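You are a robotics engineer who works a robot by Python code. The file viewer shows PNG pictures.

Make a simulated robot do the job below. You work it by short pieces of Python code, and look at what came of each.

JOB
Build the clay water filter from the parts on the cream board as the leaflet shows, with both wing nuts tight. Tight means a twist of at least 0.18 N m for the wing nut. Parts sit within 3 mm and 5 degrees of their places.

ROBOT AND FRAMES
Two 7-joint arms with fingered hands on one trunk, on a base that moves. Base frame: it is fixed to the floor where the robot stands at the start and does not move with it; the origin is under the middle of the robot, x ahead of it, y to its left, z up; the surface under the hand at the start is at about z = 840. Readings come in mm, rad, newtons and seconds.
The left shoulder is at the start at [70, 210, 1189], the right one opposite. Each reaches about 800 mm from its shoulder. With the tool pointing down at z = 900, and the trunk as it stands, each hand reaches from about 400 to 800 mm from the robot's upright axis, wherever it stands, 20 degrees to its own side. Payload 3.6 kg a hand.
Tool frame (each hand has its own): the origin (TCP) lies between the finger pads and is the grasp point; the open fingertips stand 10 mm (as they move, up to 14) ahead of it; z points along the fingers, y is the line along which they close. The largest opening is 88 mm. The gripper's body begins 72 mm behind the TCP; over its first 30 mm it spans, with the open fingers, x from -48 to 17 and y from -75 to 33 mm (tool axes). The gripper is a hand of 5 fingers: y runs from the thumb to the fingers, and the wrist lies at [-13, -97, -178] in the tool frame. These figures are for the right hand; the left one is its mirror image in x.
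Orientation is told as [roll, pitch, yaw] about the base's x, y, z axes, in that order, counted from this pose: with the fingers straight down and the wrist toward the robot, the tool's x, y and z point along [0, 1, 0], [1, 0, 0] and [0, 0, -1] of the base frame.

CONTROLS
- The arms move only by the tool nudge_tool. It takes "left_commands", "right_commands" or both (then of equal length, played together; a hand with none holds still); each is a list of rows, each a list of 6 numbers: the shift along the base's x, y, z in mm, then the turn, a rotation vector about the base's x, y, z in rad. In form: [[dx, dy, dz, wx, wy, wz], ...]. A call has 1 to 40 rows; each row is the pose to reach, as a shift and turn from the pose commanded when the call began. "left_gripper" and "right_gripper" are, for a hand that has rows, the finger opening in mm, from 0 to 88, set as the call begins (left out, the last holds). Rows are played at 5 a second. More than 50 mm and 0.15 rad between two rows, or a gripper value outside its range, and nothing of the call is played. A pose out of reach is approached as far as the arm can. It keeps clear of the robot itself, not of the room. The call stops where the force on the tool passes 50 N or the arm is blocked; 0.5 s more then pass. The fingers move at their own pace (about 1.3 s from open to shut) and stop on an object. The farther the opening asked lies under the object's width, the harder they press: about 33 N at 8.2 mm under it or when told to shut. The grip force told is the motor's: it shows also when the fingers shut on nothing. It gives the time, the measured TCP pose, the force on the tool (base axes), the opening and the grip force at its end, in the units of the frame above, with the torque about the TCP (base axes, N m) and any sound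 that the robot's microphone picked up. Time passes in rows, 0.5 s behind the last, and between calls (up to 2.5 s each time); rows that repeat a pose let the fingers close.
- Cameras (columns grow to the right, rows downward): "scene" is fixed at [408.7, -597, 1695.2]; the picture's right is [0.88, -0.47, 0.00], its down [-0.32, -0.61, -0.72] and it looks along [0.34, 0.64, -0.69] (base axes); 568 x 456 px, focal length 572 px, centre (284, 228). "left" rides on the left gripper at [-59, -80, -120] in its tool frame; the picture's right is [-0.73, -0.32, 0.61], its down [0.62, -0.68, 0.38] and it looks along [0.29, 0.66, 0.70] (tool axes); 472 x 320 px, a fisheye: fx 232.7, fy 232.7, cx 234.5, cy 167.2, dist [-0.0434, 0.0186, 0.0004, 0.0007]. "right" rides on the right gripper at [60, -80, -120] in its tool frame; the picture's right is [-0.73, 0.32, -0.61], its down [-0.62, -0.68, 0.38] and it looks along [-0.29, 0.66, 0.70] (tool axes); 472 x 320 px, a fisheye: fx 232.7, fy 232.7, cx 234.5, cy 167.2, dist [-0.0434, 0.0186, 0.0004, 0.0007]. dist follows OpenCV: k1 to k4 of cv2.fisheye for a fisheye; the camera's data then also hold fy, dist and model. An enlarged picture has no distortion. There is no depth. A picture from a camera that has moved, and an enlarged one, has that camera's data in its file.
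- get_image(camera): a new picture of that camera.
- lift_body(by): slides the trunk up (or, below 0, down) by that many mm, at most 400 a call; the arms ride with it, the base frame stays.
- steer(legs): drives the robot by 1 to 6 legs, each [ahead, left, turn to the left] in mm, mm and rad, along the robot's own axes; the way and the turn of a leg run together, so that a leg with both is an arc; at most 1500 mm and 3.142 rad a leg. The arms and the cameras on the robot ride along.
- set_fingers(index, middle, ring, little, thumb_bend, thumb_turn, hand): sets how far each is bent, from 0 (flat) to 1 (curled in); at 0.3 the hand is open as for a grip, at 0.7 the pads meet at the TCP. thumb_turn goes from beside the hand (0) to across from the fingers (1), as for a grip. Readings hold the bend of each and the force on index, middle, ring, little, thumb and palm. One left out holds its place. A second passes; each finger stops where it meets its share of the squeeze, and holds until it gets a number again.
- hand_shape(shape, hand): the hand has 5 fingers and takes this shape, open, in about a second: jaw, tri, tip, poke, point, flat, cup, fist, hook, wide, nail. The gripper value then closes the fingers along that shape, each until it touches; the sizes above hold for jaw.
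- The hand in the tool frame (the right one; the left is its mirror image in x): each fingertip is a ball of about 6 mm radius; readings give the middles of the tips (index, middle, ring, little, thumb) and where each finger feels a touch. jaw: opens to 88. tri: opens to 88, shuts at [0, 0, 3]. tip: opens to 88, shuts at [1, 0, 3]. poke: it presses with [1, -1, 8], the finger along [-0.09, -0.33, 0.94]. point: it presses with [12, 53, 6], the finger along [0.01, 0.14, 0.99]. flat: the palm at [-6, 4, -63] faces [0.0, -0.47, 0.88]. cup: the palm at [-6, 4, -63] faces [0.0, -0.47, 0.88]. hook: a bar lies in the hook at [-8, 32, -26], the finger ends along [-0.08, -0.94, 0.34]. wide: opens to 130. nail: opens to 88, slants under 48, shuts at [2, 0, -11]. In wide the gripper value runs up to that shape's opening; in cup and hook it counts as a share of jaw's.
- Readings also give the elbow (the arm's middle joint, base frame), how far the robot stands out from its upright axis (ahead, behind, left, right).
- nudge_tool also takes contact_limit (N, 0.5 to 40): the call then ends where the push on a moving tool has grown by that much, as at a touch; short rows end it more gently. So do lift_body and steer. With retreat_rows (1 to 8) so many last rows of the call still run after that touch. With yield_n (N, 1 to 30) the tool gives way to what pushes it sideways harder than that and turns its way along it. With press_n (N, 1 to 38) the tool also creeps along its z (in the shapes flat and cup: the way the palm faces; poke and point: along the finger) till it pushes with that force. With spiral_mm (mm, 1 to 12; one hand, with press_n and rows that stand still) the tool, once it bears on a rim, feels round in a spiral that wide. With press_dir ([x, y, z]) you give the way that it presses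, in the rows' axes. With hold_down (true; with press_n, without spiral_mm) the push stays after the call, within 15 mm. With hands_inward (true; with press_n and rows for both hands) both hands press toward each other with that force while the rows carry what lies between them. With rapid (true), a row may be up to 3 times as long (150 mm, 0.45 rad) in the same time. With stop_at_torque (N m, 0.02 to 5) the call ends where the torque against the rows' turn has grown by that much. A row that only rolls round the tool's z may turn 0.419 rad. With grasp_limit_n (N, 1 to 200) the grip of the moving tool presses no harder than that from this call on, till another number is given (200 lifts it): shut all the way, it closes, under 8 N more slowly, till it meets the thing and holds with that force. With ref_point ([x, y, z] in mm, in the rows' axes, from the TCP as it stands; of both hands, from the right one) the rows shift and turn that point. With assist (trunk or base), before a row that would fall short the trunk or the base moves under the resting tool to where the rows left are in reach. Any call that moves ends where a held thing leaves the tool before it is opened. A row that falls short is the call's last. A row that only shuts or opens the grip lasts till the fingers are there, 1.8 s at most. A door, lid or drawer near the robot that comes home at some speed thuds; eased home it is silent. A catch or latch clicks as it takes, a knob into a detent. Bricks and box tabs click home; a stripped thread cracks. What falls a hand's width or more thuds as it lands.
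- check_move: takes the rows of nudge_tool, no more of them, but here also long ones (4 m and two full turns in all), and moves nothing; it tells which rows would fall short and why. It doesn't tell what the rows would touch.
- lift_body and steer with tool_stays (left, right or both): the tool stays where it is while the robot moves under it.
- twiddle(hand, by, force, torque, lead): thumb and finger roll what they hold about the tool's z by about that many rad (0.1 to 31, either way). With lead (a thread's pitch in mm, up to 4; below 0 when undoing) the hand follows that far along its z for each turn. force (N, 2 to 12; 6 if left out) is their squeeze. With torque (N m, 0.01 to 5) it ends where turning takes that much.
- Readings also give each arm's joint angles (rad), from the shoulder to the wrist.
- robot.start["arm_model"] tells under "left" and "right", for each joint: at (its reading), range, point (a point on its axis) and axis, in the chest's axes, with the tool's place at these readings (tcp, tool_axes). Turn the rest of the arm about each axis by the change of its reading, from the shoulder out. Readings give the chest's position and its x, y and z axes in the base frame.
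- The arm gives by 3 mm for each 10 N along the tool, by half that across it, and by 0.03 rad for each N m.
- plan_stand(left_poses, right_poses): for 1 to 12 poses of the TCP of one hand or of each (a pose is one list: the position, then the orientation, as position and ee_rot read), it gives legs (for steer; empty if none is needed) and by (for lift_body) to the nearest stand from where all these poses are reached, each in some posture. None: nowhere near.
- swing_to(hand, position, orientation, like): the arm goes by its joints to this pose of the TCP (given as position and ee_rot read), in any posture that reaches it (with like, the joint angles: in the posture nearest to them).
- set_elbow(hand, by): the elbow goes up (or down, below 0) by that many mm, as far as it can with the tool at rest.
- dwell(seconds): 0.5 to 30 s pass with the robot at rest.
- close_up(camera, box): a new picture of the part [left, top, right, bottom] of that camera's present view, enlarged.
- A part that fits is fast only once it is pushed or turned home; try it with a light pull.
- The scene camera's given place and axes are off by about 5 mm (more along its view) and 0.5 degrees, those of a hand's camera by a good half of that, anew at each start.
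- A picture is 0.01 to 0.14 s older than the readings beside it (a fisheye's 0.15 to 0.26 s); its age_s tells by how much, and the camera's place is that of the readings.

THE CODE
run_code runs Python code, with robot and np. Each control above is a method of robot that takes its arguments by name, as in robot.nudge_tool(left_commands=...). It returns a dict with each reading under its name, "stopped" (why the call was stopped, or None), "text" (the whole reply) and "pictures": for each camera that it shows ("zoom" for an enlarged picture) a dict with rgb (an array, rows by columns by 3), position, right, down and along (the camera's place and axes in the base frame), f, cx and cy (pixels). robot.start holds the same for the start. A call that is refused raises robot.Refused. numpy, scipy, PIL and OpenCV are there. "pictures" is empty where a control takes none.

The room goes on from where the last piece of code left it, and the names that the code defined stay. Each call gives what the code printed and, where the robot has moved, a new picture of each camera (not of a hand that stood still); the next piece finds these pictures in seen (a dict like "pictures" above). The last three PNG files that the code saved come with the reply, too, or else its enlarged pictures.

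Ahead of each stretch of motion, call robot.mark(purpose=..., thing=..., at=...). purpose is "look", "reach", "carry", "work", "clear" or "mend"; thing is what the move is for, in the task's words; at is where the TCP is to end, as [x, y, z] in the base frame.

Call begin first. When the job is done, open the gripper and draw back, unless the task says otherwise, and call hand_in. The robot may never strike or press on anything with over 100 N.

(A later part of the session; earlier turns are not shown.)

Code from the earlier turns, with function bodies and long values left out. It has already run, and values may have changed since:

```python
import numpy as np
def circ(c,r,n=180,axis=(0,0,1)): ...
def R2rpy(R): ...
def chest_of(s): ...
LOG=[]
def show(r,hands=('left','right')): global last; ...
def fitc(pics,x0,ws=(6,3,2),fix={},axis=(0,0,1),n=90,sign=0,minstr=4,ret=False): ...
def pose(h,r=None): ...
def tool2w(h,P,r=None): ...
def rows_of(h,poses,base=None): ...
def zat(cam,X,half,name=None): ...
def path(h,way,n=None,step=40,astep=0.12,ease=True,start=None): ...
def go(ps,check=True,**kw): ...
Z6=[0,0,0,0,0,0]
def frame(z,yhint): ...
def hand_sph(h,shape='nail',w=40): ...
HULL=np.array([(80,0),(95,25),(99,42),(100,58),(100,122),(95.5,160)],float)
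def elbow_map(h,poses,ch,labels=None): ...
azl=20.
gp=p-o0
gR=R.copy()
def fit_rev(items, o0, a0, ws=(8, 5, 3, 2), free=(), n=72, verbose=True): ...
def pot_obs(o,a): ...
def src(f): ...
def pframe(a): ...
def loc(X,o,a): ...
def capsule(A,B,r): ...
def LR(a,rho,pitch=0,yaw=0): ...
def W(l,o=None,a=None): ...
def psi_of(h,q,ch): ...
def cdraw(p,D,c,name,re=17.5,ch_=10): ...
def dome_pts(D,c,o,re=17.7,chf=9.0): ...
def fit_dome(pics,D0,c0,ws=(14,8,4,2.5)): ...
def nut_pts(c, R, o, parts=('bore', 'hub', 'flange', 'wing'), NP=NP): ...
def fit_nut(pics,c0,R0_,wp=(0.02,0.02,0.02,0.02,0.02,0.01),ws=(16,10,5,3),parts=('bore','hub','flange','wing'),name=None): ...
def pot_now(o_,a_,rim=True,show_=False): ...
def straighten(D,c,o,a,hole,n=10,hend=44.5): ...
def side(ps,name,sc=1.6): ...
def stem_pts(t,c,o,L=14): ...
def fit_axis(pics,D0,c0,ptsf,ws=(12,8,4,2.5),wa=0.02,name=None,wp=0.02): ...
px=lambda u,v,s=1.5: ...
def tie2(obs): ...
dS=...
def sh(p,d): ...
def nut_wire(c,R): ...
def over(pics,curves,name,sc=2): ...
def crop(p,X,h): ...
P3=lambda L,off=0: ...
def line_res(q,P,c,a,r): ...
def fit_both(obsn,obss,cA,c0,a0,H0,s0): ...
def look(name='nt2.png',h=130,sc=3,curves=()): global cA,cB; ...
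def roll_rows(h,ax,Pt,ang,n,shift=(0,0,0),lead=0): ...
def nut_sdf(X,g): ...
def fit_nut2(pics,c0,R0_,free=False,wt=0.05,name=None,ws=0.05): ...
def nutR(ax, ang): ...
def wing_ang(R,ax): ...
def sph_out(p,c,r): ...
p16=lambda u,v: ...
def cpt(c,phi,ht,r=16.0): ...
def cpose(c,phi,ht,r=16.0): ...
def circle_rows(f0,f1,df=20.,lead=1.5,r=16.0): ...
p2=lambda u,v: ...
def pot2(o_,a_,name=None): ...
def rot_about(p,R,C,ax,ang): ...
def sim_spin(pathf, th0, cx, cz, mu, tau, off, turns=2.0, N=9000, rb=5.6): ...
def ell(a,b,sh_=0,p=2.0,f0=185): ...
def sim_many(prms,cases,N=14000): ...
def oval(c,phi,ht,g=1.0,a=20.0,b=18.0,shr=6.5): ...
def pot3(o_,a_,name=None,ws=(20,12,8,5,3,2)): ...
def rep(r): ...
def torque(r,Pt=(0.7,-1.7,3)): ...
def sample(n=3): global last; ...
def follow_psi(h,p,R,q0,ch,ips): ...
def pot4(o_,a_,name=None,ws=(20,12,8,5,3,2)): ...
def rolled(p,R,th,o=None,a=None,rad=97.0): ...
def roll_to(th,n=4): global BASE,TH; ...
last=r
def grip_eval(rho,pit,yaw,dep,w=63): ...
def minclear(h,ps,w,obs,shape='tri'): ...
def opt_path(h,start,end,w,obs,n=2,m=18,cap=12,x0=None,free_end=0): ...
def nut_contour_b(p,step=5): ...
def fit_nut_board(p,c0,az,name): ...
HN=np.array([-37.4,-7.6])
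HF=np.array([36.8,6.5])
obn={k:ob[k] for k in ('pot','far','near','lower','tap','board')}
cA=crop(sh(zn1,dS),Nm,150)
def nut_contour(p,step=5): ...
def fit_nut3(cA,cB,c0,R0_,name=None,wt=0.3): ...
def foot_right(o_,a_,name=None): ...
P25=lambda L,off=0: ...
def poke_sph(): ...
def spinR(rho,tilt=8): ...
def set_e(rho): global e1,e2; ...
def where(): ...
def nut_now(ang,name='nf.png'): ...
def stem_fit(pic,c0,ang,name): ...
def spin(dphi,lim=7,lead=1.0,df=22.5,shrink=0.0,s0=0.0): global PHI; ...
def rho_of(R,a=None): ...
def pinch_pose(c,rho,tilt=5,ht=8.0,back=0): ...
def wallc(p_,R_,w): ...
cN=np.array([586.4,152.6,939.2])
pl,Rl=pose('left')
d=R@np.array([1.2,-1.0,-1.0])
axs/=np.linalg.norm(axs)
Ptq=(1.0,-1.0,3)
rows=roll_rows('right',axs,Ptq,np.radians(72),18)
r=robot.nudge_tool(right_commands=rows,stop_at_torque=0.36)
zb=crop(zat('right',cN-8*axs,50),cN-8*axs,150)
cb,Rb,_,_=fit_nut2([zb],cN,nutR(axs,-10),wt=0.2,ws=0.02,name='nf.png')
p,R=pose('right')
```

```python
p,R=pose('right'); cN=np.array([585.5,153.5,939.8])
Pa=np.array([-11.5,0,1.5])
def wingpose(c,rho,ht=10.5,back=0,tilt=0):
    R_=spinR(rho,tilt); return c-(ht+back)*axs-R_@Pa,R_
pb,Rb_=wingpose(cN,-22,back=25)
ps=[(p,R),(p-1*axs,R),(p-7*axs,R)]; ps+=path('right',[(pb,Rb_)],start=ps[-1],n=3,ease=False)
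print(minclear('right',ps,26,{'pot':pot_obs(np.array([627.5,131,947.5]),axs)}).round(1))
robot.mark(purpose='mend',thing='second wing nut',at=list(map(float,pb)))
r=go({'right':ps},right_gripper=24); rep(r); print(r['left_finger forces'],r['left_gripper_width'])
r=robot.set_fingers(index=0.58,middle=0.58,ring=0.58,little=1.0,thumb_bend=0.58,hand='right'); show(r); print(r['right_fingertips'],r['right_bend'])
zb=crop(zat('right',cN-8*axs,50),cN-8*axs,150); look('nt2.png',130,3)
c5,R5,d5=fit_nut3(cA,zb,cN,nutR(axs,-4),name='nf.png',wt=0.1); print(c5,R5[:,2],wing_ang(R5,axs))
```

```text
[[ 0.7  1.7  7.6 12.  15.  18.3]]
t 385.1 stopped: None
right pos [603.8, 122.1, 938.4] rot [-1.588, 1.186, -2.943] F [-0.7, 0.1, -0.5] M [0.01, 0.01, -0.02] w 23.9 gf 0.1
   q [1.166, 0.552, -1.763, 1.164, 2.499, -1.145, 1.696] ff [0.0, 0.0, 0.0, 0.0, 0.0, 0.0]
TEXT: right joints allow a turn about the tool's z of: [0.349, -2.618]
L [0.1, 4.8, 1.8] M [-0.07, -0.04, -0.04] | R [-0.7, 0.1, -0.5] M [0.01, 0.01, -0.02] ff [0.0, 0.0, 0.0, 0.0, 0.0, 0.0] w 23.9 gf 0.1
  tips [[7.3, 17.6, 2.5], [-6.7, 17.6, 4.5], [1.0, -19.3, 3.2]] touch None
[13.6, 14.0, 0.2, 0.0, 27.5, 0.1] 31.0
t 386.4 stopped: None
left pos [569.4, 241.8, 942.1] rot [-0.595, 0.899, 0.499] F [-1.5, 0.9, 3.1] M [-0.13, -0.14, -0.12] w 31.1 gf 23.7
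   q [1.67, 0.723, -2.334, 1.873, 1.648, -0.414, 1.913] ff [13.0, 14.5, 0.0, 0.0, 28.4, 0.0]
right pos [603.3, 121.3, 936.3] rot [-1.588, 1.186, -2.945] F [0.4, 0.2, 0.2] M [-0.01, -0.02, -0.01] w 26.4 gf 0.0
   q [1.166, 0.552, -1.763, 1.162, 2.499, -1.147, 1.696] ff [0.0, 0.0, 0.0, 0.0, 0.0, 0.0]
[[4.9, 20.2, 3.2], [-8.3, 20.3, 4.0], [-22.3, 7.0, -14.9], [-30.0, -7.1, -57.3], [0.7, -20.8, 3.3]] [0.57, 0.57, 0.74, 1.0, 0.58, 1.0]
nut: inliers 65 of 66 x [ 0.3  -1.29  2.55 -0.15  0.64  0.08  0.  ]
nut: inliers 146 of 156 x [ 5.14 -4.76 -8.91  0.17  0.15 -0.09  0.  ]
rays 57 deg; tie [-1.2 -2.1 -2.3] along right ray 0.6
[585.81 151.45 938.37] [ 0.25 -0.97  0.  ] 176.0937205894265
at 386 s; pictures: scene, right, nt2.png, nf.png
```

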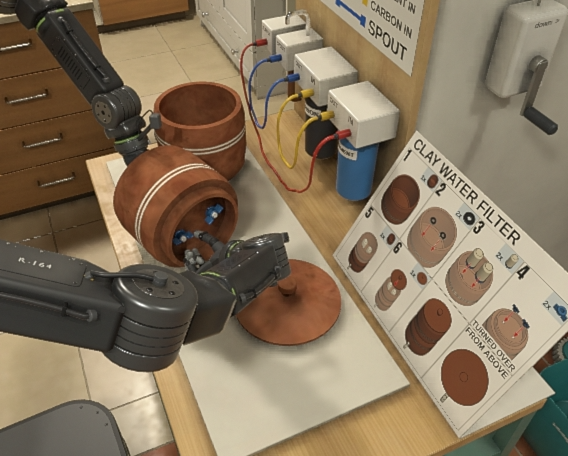

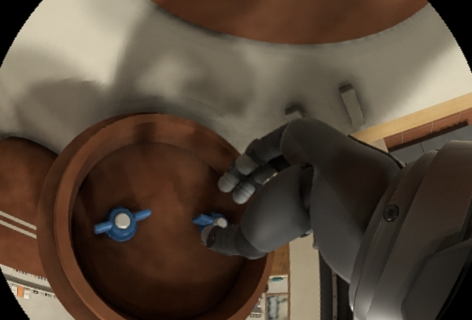

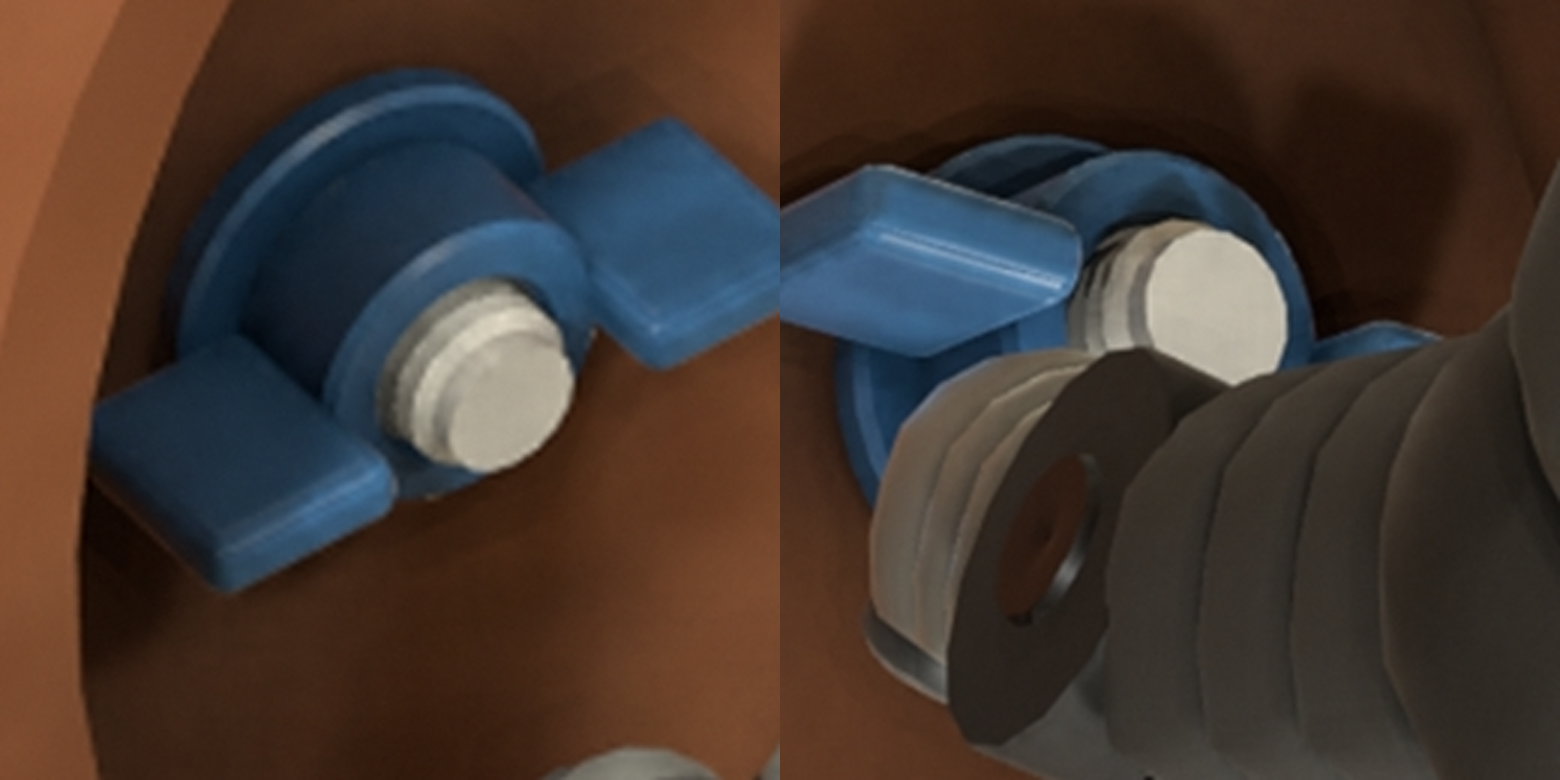

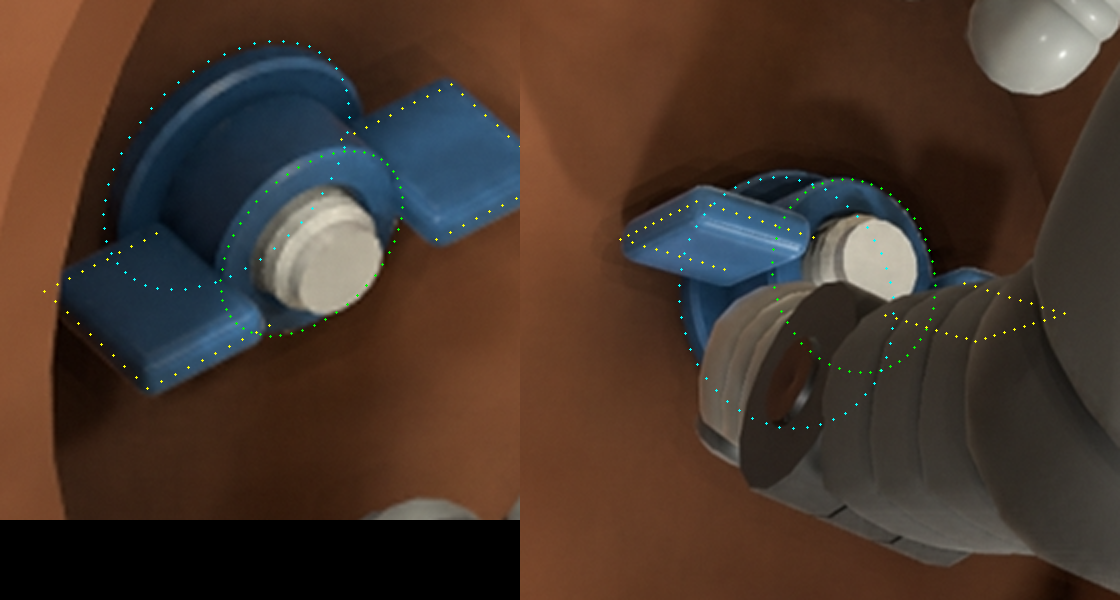

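```python
r=robot.set_fingers(ring=0.615,thumb_bend=0.615,middle=0.585,hand='right'); show(r); print(r['right_fingertips'],r['right_bend'])
zb=crop(zat('right',cN-8*axs,50),cN-8*axs,150); look('nt2.png',130,3)
c5,R5,d5=fit_nut3(cA,zb,c5,R5,wt=0.1); print(c5,R5[:,2],wing_ang(R5,axs))
o2_,a2_,zr=foot_right(np.array([630,132,948.]),np.array([-0.24,0.97,0]),'fr.png'); print(o2_,a2_,loc(c5,o2_,a2_))
z=zat('scene',tool2w('right',(0,10,-15))[0],45); side([z],'z.png',2)
```

```text
t 387.6 stopped: None
left pos [569.5, 241.6, 942.1] rot [-0.595, 0.898, 0.503] F [-0.3, 1.1, 1.7] M [-0.07, -0.16, 0.0] w 30.9 gf 23.8
   q [1.67, 0.723, -2.334, 1.871, 1.648, -0.414, 1.915] ff [12.7, 14.2, 0.1, 0.0, 28.4, 0.0]
right pos [602.9, 121.2, 936.2] rot [-1.588, 1.186, -2.945] F [0.1, -0.1, -0.5] M [-0.01, -0.01, 0.03] w 21.9 gf 0.0
   q [1.164, 0.553, -1.763, 1.166, 2.499, -1.145, 1.696] ff [0.0, 0.0, 0.1, 0.0, 0.0, 0.0]
[[4.9, 20.2, 3.2], [-9.2, 18.4, 4.0], [-23.1, 16.9, -0.3], [-30.0, -7.1, -57.3], [0.0, -17.1, 2.7]] [0.57, 0.58, 0.61, 1.0, 0.61, 1.0]
nut: inliers 80 of 80 x [ 1.26  0.23  0.58 -0.03  0.34  0.01  0.  ]
nut: inliers 143 of 154 x [ 5.45 -4.8  -8.69  0.1  -0.03 -0.05  0.  ]
rays 57 deg; tie [-1.2 -2.  -2.3] along right ray 0.5
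[586.85 151.56 938.4 ] [ 0.27 -0.96 -0.  ] 176.04844711976244
rh [[72.4, 0.0], [78.7, 0.0], [96.5, 20.7]] [(0, 67, 0.15), (1, 87, 0.38), (2, 87, 0.27)]
[630.9  133.37 947.87] [-0.29  0.96 -0.02] [-36.99  -8.8   30.27]
at 388 s; pictures: scene, right, nt2.png, fr.png, z.png
```

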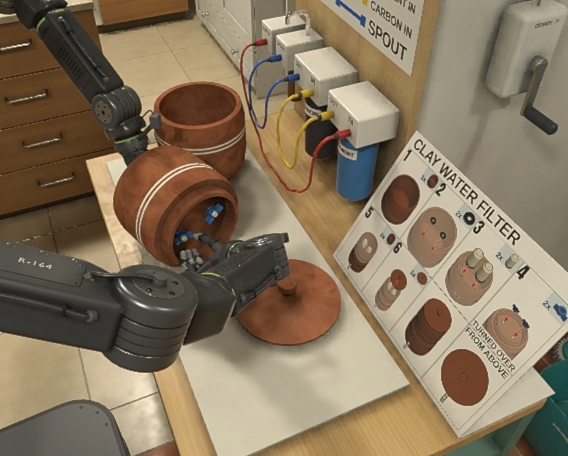

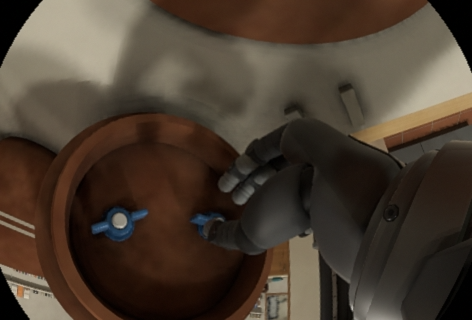

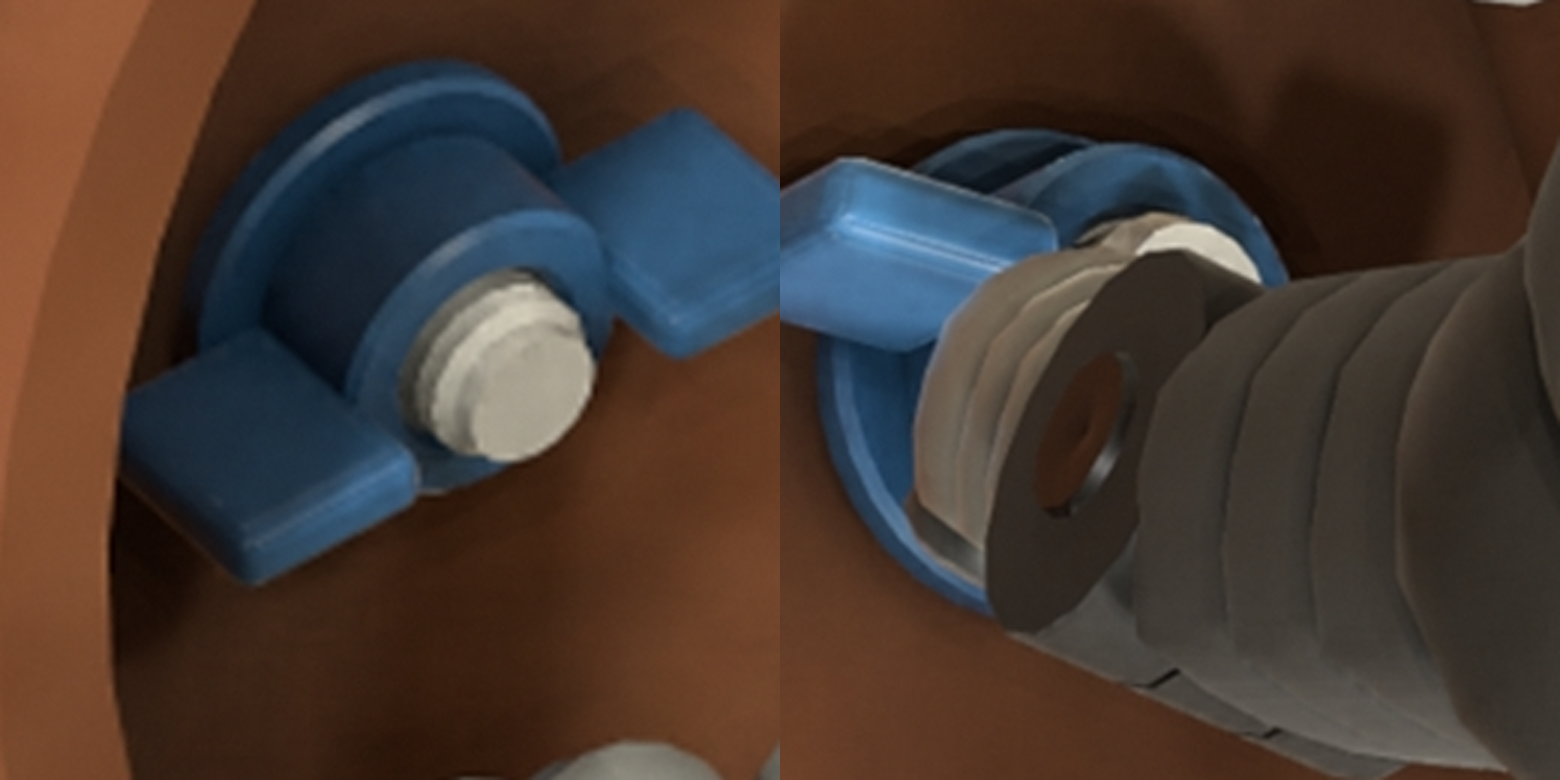

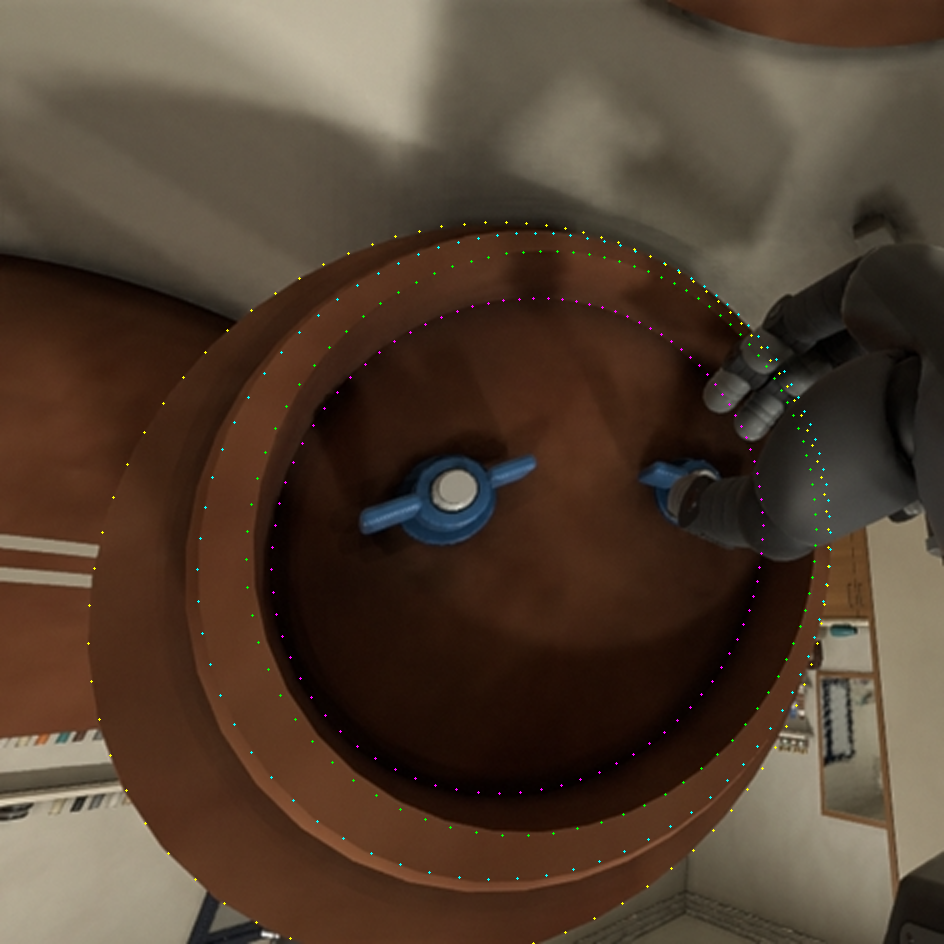

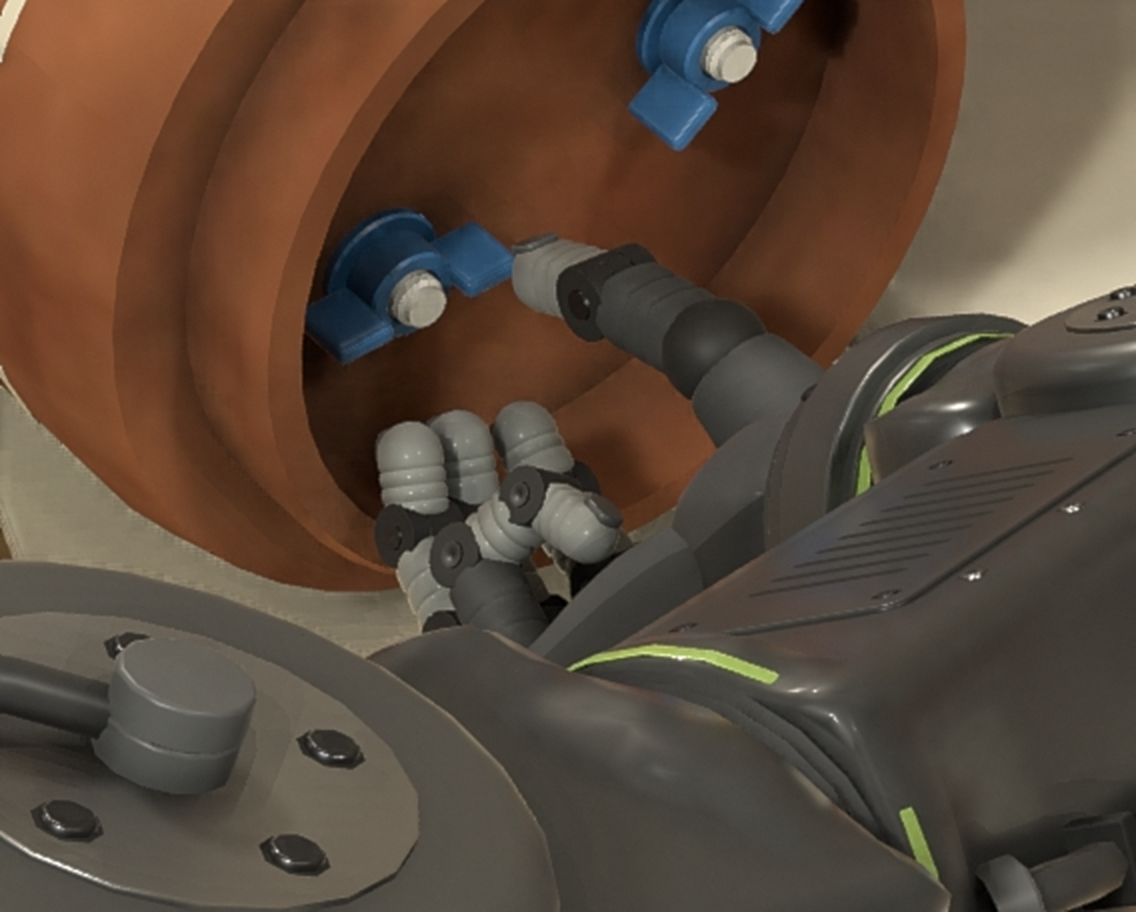

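```python
print(gp,gR,azl,HULL)
def both_nuts(o_,a_,angs,name=None):
    out=[]
    for hole,ang in zip((HN,HF),angs):
        X=W([*hole,30.3],o_,a_); A_=crop(sh(zat('scene',X-8*a_,22),dS),X-8*a_,150); B_=crop(zat('right',X-8*a_,45),X-8*a_,150)
        c,R_,d=fit_nut3(A_,B_,X,nutR(a_,ang),wt=0.1); out.append((c,R_,d)); print('   ->',c,R_[:,2],round(wing_ang(R_,a_),1))
    return out
o_,a_=np.array([631,133.4,947.9]),np.array([-0.28,0.96,0])
N2=both_nuts(o_,a_,(176,31)); v=N2[1][0]-N2[0][0]; print(v,np.linalg.norm(v),'yaw',v[1]/np.hypot(v[0],v[1]),'roll',np.degrees(np.arcsin(v[2]/np.linalg.norm(v))))
zf=zat('scene',o_+60*a_,95); zl=zat('left',o_+150*a_+[15,0,20],125)
over([sh(zf,dS),zl],[circ(o_,72.4,90,a_),circ(o_,78.7,90,a_),circ(o_+20.7*a_,96.5,90,a_),circ(o_+159.5*a_,95.4,120,a_)],'p3.png',1.5)
```

```text
[-84.44 -31.68 141.6 ] [[-0.34  0.94  0.  ]
 [ 0.94  0.34 -0.  ]
 [-0.    0.   -1.  ]] 20.0 [[ 80.    0. ]
 [ 95.   25. ]
 [ 99.   42. ]
 [100.   58. ]
 [100.  122. ]
 [ 95.5 160. ]]
nut: inliers 94 of 94 x [-0.58  1.65  1.22 -0.04  0.3   0.06  0.  ]
nut: inliers 134 of 144 x [-5.42  5.13 -9.1   0.   -0.01 -0.08  0.  ]
rays 57 deg; tie [-1.2 -2.1 -2.3] along right ray 0.8
   -> [586.86 151.52 938.41] [ 0.27 -0.96 -0.  ] 176.1
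nut: inliers 216 of 217 x [-1.33 -0.4   3.09 -0.19 -0.37  0.39  0.  ]
nut: inliers 189 of 191 x [ 2.01  1.82 -2.44  0.4   0.05 -0.12  0.  ]
rays 45 deg; tie [-1.8 -1.  -1.7] along right ray 3.3
   -> [656.64 172.6  952.76] [ 0.27 -0.96 -0.01] 32.0
[69.78 21.08 14.35] 74.29402291130198 yaw 0.2891802527737697 roll 11.136001031829675
at 388 s; pictures: p3.png
```

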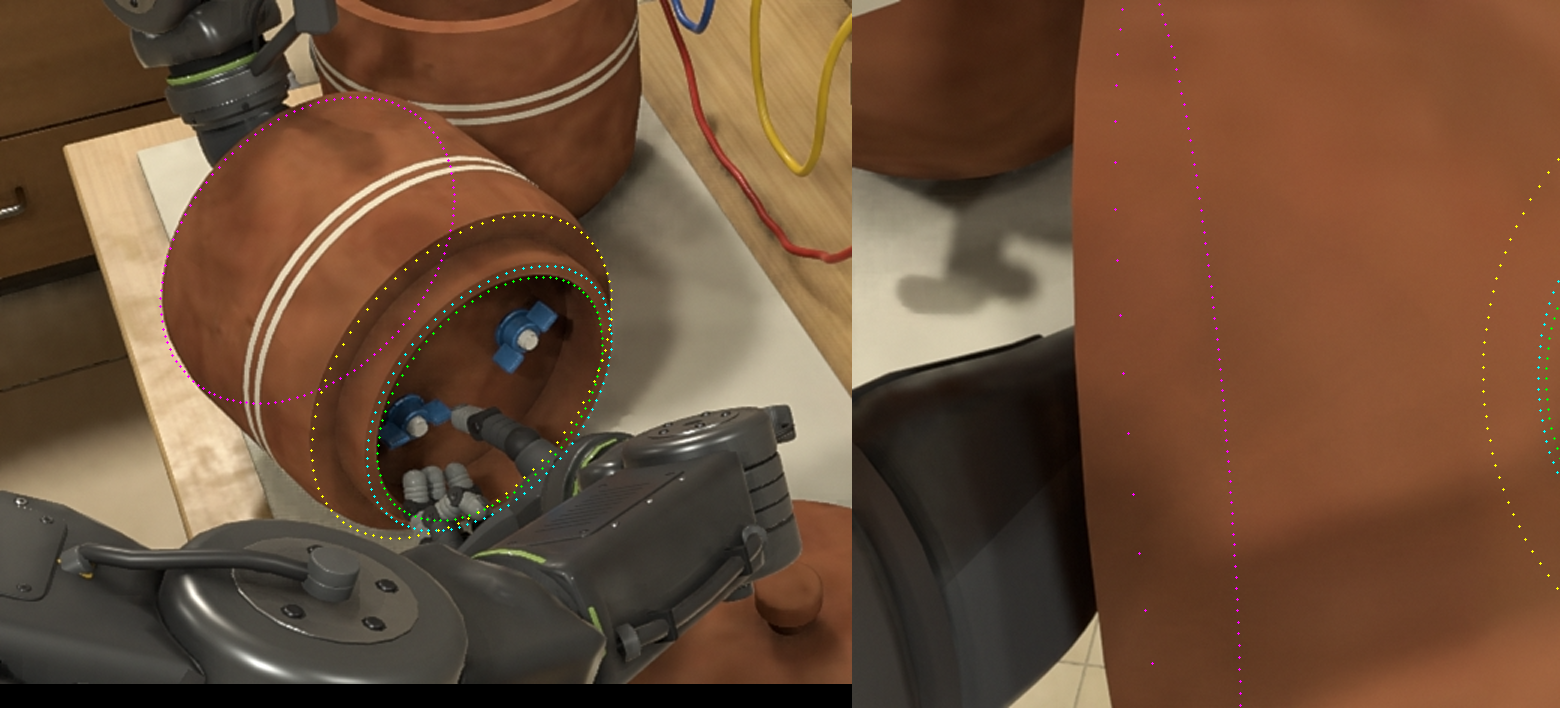

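```python
o5=np.array([629.5,137.5,948.]); a5=np.array([-0.28,0.96,0]); a5/=np.linalg.norm(a5)
ob5=dict(obn); ob5['pot']=pot_obs(o5,a5); ob5['far']=capsule(W([*HF,43],o5,a5),W([*HF,138],o5,a5),26); ob5['near']=capsule(W([*HN,43],o5,a5),W([*HN,138],o5,a5),24)
pl,Rl=pose('left'); print(list(ob5),minclear('left',[(pl,Rl)],60,ob5).round(1).ravel(),loc(pl,o5,a5))
RG=frame(-a5,[0,0,-1]); PG=W([0,90.2,141.6],o5,a5); print(PG,R2rpy(RG))
# straight withdrawal options
for nm,d in (('axis',a5),('tool',-Rl[:,2]),('mix',(a5-Rl[:,2])/np.linalg.norm(a5-Rl[:,2]))):
    print(nm); print(minclear('left',[(pl+d*s,Rl) for s in (0,10,20,30,40,50,60)],60,ob5).round(0))
```

```text
['pot', 'far', 'near', 'lower', 'tap', 'board'] [ 7.2 -3.3  0.8 71.4 99.3 49.4] [-28.45  -5.9  116.74]
solution.py:74: UserWarning: Gimbal lock detected. Setting third angle to zero since it is not possible to uniquely determine all angles.
[ 589.85  273.44 1038.2 ] [-1.85  1.57  0.  ]
axis
[[ 7. 16. 18. 19. 20. 23. 26.]
 [-3.  5. 12. 18. 25. 33. 40.]
 [ 1.  1.  1.  1.  7. 16. 26.]
 [71. 67. 63. 59. 56. 53. 51.]
 [99. 91. 84. 77. 71. 64. 58.]
 [49. 49. 49. 49. 49. 49. 49.]]
tool
[[ 7. 11. 10.  9.  9. 10.  9.]
 [-3.  1. -3. -0. -3.  3. 10.]
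 [ 1.  4.  8. 13. 18. 25. 33.]
 [71. 64. 57. 50. 42. 35. 28.]
 [99. 94. 89. 83. 79. 75. 72.]
 [49. 55. 60. 65. 70. 75. 80.]]
mix
[[ 7. 14. 14. 17. 18. 20. 25.]
 [-3.  3.  4.  8. 12. 17. 25.]
 [ 1.  2.  4.  6. 11. 19. 27.]
 [71. 65. 59. 53. 47. 42. 37.]
 [99. 92. 85. 78. 71. 65. 59.]
 [49. 52. 55. 58. 61. 63. 66.]]
at 388 s; pictures: none, as the robot has not moved
```

```python
s=hand_sph('left','tri',57); X=s[:,:3]@Rl.T+pl; d=ob5['far'](X)-s[:,3]; print(s[np.argsort(d)[:3]],np.sort(d)[:3])
st=(pl+42*a5,Rl); en=(PG+36*a5,RG)
pth,x_=opt_path('left',st,en,57,ob5,n=2,m=16,cap=14)
print(x_.round(0)); print(minclear('left',pth,57,ob5).round(0))
full=[(pl,Rl),(pl+3*a5,Rl),(pl+14*a5,Rl),(pl+28*a5,Rl),st]+path('left',[pth[4],pth[8],pth[12],pth[-1]],start=st,astep=0.13)
print(len(full)); print(minclear('left',full,57,ob5).round(0).min(1))
c=robot.check_move(left_commands=rows_of('left',full)); print(c['text'])
elbow_map('left',full[4::2],chest_of(last))
```

```text
[[ -8.    44.25 -35.     9.  ]
 [ -8.    37.65 -13.     8.  ]
 [ -8.    27.   -66.    11.  ]] [-3.57 10.7  11.09]
[-1.  7. -2. -1. -0. -1. -3. 15. -5. -3. -1. -1.]
[[ 21.  20.  19.  19.  17.  15.  13.  13.  13.  13.  13.  13.  15.  18.  22.  27.]
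 [ 26.  25.  25.  25.  27.  29.  32.  35.  38.  40.  40.  40.  40.  40.  40.  41.]
 [ 13.  18.  22.  25.  27.  31.  35.  39.  43.  45.  45.  46.  46.  48.  49.  52.]
 [ 54.  52.  52.  51.  51.  51.  51.  52.  53.  54.  56.  59.  62.  65.  68.  72.]
 [ 69.  69.  70.  68.  68.  67.  67.  66.  67.  68.  71.  75.  80.  85.  91.  98.]
 [ 56.  61.  66.  71.  76.  81.  85.  88.  92.  96. 101. 106. 112. 118. 125. 132.]]
15
[ 7. -4. -1. 51. 66. 51.]
every row is in reach
left fingertips at the last pose, as now bent (base frame): [[589.0, 307.0, 1018.0], [572.0, 300.0, 1012.0], [545.0, 355.0, 1040.0], [534.0, 356.0, 1042.0], [578.0, 305.0, 1070.0]]
Traceback (most recent call last):
  File "code279", line 8, in <module>
    elbow_map('left',full[4::2],chest_of(last))
    ~~~~~~~~~^^^^^^^^^^^^^^^^^^^^^^^^^^^^^^^^^^
  File "code97", line 11, in elbow_map
    for ip,q,mg in s: row[ip]='-' if (q[5]<0 and row[ip]==' ') else ('+' if row[ip]==' ' else '*')
                                                                            ~~~^^^^
IndexError: list index out of range
at 388 s; pictures: scene
```

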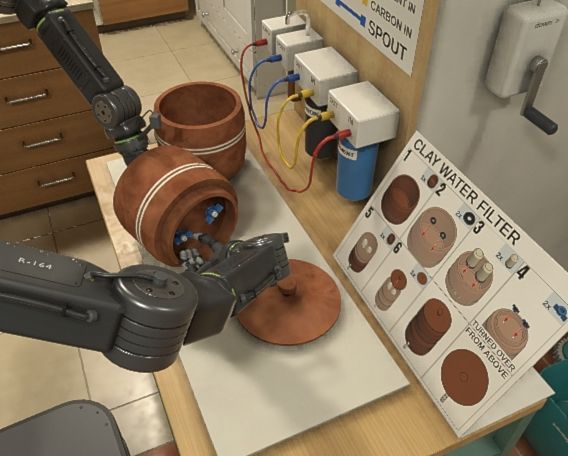

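```python
PS=np.radians(np.arange(-180,180,10))
ex5,ez5=pframe(a5)
full=[(pl+1*a5-1*ex5,Rl),(pl+5*a5-2.5*ex5,Rl),(pl+15*a5-2.5*ex5,Rl),(pl+28*a5-1.5*ex5,Rl),st]+full[5:]+[full[-1]]
print(minclear('left',full,54,ob5).round(0)[:3,:6])
robot.mark(purpose='reach',thing='upper pot',at=list(map(float,PG)))
r=go({'left':full},left_gripper=54); show(r,('right',))
zl=zat('left',W([0,40,150],o5,a5),130)
over([zl],[circ(o5+159.5*a5,86.4,120,a5),circ(o5+159.5*a5,95.4,120,a5)],'zr.png',2)
N2=both_nuts(o_,a_,(176,31))
```

```text
[[ 8. 12. 16. 19. 23. 22.]
 [-3.  1. 10. 17. 26. 26.]
 [-2. -1. -1. -1.  8. 12.]]
t 391.3 stopped: None
left pos [579.3, 308.0, 1038.4] rot [1.272, 1.564, 3.119] F [0.7, 0.0, -0.6] M [0.02, 0.01, -0.02] w 54.0 gf 0.1
   q [1.449, 1.246, -1.958, 2.026, 2.239, -0.436, 1.97] ff [0.1, 0.0, 0.0, 0.0, 0.1, 0.1]
TEXT: left joints allow a turn about the tool's z of: [0.349, -1.396]
t 391.3 stopped: None
right pos [602.9, 121.6, 936.1] rot [-1.588, 1.186, -2.943] F [0.0, -0.2, 0.8] M [-0.02, -0.03, 0.02] w 21.9 gf 0.1
   q [1.162, 0.555, -1.754, 1.168, 2.491, -1.148, 1.703] ff [0.0, 0.0, 0.0, 0.1, 0.0, 0.0]
TEXT: left joints allow a turn about the tool's z of: [0.349, -1.396]
nut: inliers 83 of 83 x [-0.59  1.64  0.42 -0.01  0.25  0.09  0.  ]
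nut: inliers 143 of 152 x [-4.56  3.8  -7.7  -0.01 -0.04 -0.05  0.  ]
rays 57 deg; tie [-1.1 -2.  -2.2] along right ray 0.8
   -> [586.67 152.26 938.43] [ 0.27 -0.96  0.  ] 176.2
nut: inliers 195 of 195 x [-1.29 -0.42  1.72 -0.08 -0.16  0.39  0.  ]
nut: inliers 189 of 193 x [ 1.97  2.34 -1.68  0.35 -0.09 -0.07  0.  ]
rays 45 deg; tie [-1.7 -1.  -1.6] along right ray 3.0
   -> [656.43 173.65 952.83] [ 0.27 -0.96 -0.01] 32.0
at 391 s; pictures: scene, left, zr.png
```

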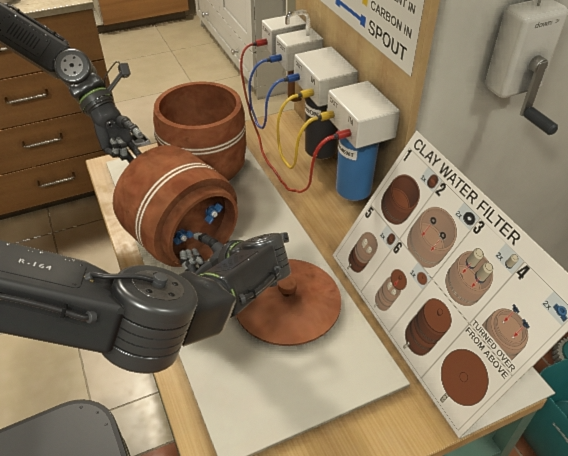

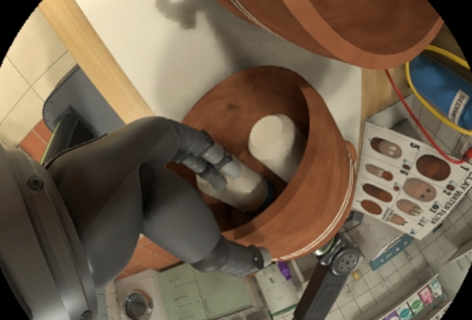

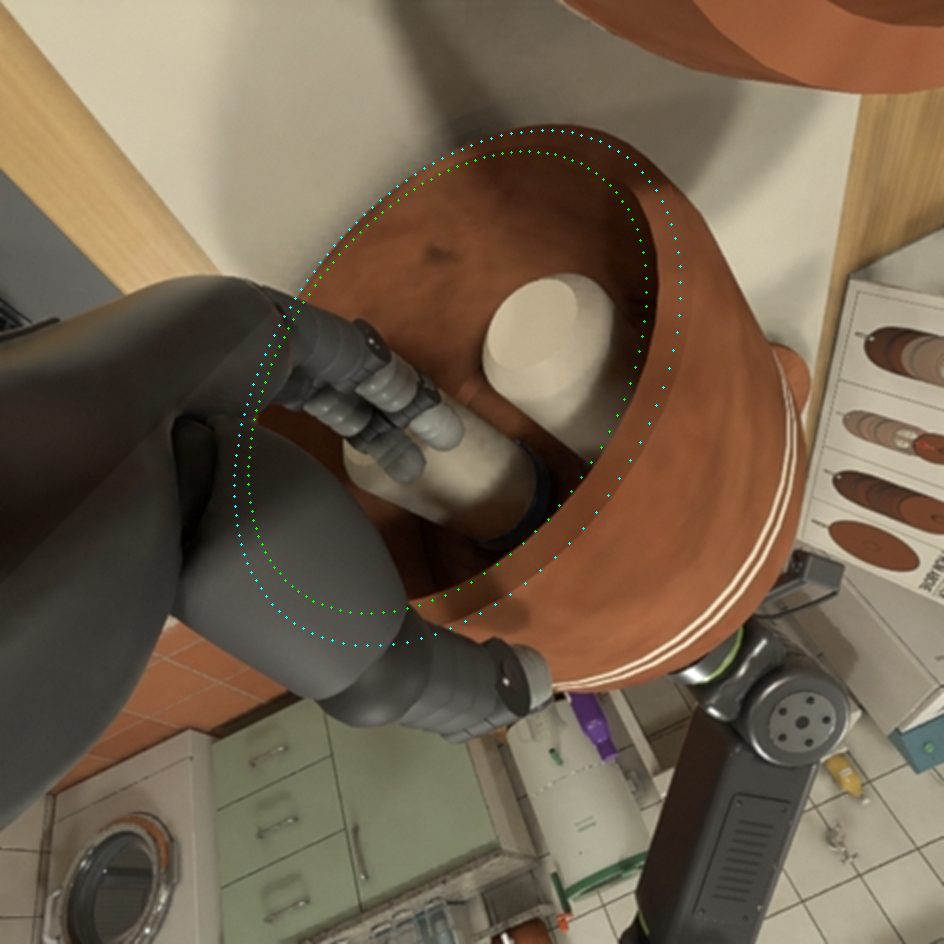

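```python
oo,aa,rh=fit_rev([[86.4,159.5,[zl]],[95.4,159.5,[zl]]],o5,a5,ws=(9,6,4,3,2),n=140); print(oo,aa,oo+159.5*aa,o5+159.5*a5)
x,info=fitc([zl],[*(o5+159.5*a5),86.4],ws=(9,6,4,2),fix={3:86.4},axis=a5,n=140); print(x,info)
over([zl],[circ(oo+159.5*aa,86.4,120,aa),circ(oo+159.5*aa,95.4,120,aa),circ(x[:3],86.4,120,a5)],'zr.png',2)
for k in (69,70,71,72,73,74,75,76): print(LOG[k]['left_position'],LOG[k]['left_contact_force'])
```

```text
rh [[86.4, 159.5], [95.4, 159.5]] [(0, 78, 0.08), (1, 81, 0.06)]
[631.8  137.99 947.67] [-0.27  0.96 -0.  ] [588.51 291.51 947.49] [584.84 290.62 948.  ]
[588.85 290.66 946.95  86.4 ] [(74, 0.1)]
[585.1, 266.5, 1044.4] [0.4, -1.6, -10.5]
[585.6, 269.0, 1042.1] [-0.7, 4.3, 2.8]
[585.4, 269.1, 1040.8] [-0.8, 1.2, 1.9]
[585.6, 269.0, 1040.9] [-0.4, 2.8, 3.8]
[586.0, 269.3, 1042.1] [0.1, 2.2, -3.0]
[585.7, 269.2, 1042.3] [0.2, 1.6, -2.6]
[585.6, 269.6, 1042.6] [0.8, 0.1, -4.4]
[586.7, 268.6, 1042.2] [-0.3, -0.8, -0.5]
at 391 s; pictures: zr.png
```

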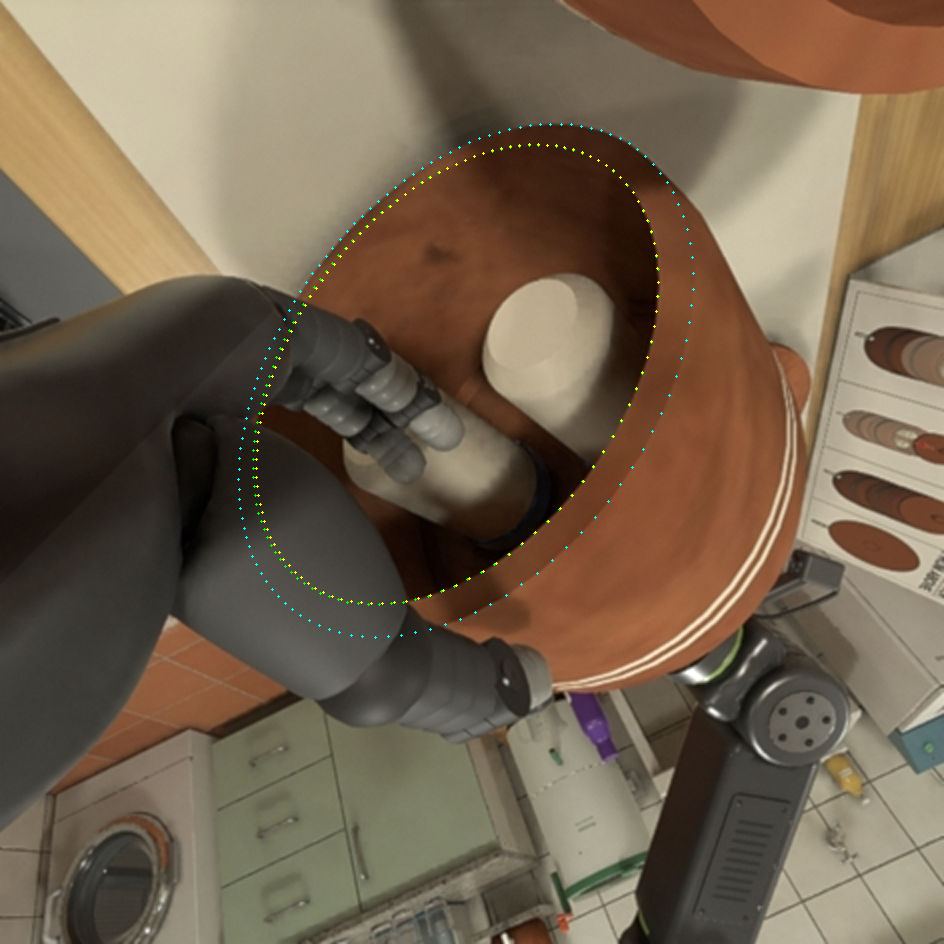

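```python
a5=np.array([-0.272,0.962,0]); a5/=np.linalg.norm(a5); o5=np.array([588.6,291.2,947.3])-159.5*a5
RG=frame(-a5,[0,0,-1]); PG=W([0,93.0,141.0],o5,a5); print(PG)
ps=path('left',[(PG,RG)],n=5)
r=go({'left':ps},left_gripper=30)
r=robot.nudge_tool(left_commands=[Z6]*3,left_gripper=0,grasp_limit_n=24); show(r,('left',)); print(r['left_fingertips'],r.get('left_touch'),r.get('left_mean force'))
N2=both_nuts(o_,a_,(176,31))
```

```text
[ 593.63  273.4  1040.3 ]
t 392.8 stopped: None
left pos [593.3, 273.8, 1039.3] rot [-2.934, 1.566, -1.085] F [0.1, -0.1, 0.2] M [-0.01, -0.02, 0.0] w 29.3 gf 0.0
   q [1.478, 1.126, -2.0, 2.002, 2.196, -0.351, 2.065] ff [0.0, 0.0, 0.0, 0.0, 0.0, 0.0]
TEXT: left joints allow a turn about the tool's z of: [3.316, -1.396]
t 395.0 stopped: None
left pos [593.5, 273.8, 1039.6] rot [-2.731, 1.566, -0.881] F [0.4, -0.2, 2.4] M [0.03, 0.0, -0.02] w 1.5 gf 24.3
   q [1.48, 1.126, -2.0, 2.002, 2.194, -0.351, 2.066] ff [9.2, 12.4, 0.1, 0.0, 22.8, 0.1]
TEXT: left joints allow a turn about the tool's z of: [3.316, -1.396]
[[-6.9, 3.3, 3.0], [6.4, 2.5, 3.5], [20.9, -7.7, -51.8], [31.1, -6.7, -55.9], [-0.2, -11.9, 2.7]] [[-7.4, 0.1, 3.0], [7.1, -0.1, 4.2], None, None, [0.4, -8.6, 2.7]] [-0.18, -0.11, 0.26]
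nut: inliers 87 of 87 x [-0.72  1.71  0.35 -0.02  0.26  0.14  0.  ]
nut: inliers 144 of 153 x [-4.74  4.31 -8.14  0.04 -0.04 -0.08  0.  ]
rays 57 deg; tie [-1.1 -1.9 -2.2] along right ray 0.8
   -> [586.7  152.43 938.31] [ 0.27 -0.96  0.  ] 176.3
nut: inliers 194 of 194 x [-1.28 -0.48  1.58 -0.12 -0.11  0.42  0.  ]
nut: inliers 188 of 192 x [ 1.98  2.26 -1.73  0.46 -0.11 -0.1   0.  ]
rays 45 deg; tie [-1.7 -1.  -1.6] along right ray 3.0
   -> [656.43 173.77 952.81] [ 0.28 -0.96 -0.01] 32.1
at 395 s; pictures: scene, left, 1144_zoom.png, 1146_zoom.png, 1148_zoom.png
```

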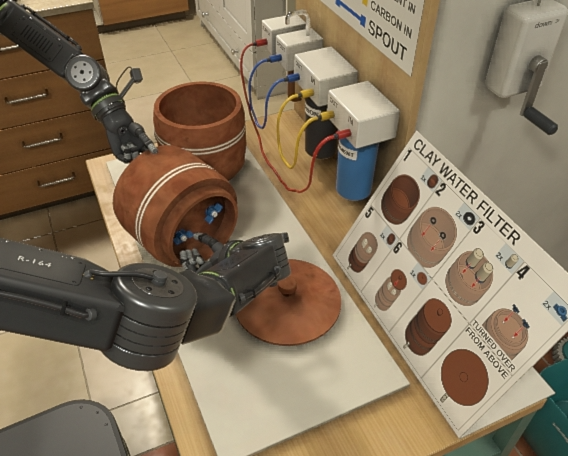

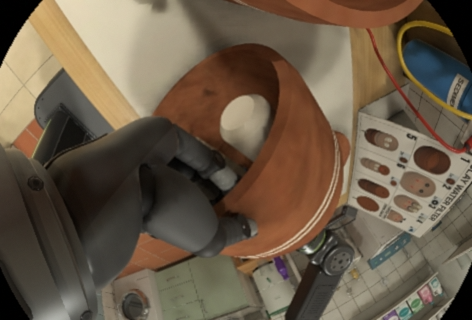

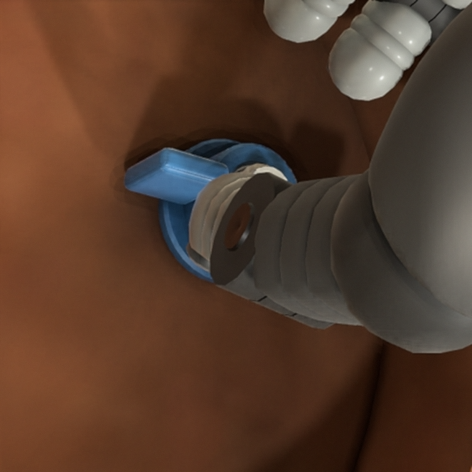

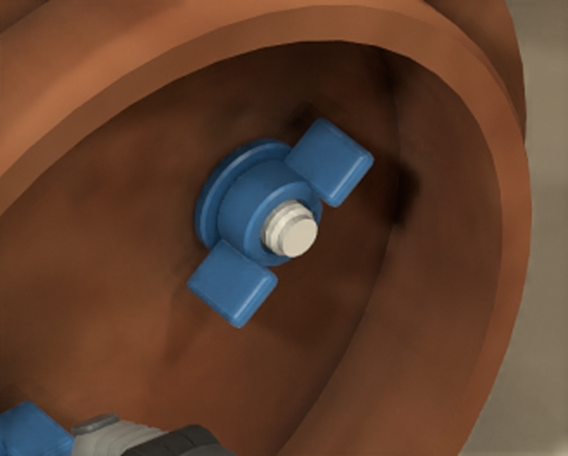

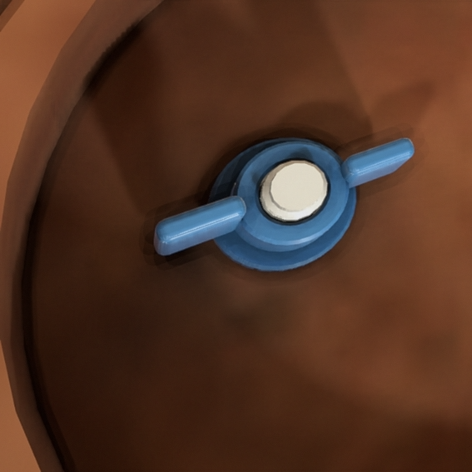

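```python
axs=a5.copy(); cN=np.array([586.7,152.4,938.3]); oR=cN-(W([*HN,30.3],np.zeros(3),a5)); aR=a5.copy(); print(oR)
def wp(c,rho,back=0,dy=0,ht=10.5):
    p_,R_=wingpose(c,rho,ht=ht,back=back,tilt=8); return p_+R_[:,1]*dy,R_
ps=path('right',[wp(cN,-13,14,-1.5),wp(cN,-13,0,-1)],n=7)+[wp(cN,-13,0,-1)]
robot.mark(purpose='reach',thing='second wing nut',at=list(map(float,ps[-1][0])))
r=go({'right':ps},contact_limit=4.5,grasp_limit_n=18); rep(r)
def nut_tool(ang,c=None,name='nf.png'):
    c=cN if c is None else c
    zb=crop(zat('right',c-8*axs,55),c-8*axs,170); za=crop(sh(zat('scene',c-8*axs,28),dS),c-8*axs,170)
    cb,Rb,_,_=fit_nut2([zb],c,nutR(axs,ang),wt=0.5,ws=0.1); p,R=pose('right'); n=Rb[:,2]
    over([za,zb],[circ(cb+12*n,8.8,50,n),circ(cb,11.9,50,n),nut_wire(cb,Rb)[-1]],name,2.2)
    print(cb,'wing',round(wing_ang(Rb,axs),1),'rho',round(rho_of(R),1),'axis in tool',(cb+10.5*n-p)@R); return cb,Rb
cb,Rb=nut_tool(-4)
```

```text
[630.93 133.42 945.9 ]
t 397.1 stopped: None
right pos [602.3, 143.6, 937.5] rot [-1.03, 1.304, -2.306] F [0.5, -0.3, 0.1] M [0.0, -0.02, -0.01] w 21.9 gf 0.0
   q [1.229, 0.517, -1.803, 1.258, 2.318, -1.035, 1.728] ff [0.0, 0.0, 0.0, 0.0, 0.1, 0.1]
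TEXT: right joints allow a turn about the tool's z of: [0.524, -2.618]
L [0.4, 0.6, -0.1] M [0.02, 0.0, -0.01] | R [0.5, -0.3, 0.1] M [0.0, -0.02, -0.01] ff [0.0, 0.0, 0.0, 0.0, 0.1, 0.1] w 21.9 gf 0.0
  tips [[4.9, 20.2, 3.2], [-9.2, 18.4, 4.0], [0.0, -17.1, 2.7]] touch None
nut: inliers 31 of 31 x [-0.13  0.94 -1.9   0.15 -0.35  0.37  0.  ]
[586.12 154.21 939.25] wing 177.0 rho -13.1 axis in tool [-12.9    0.68   4.29]
at 397 s; pictures: scene, right, left, nf.png
```

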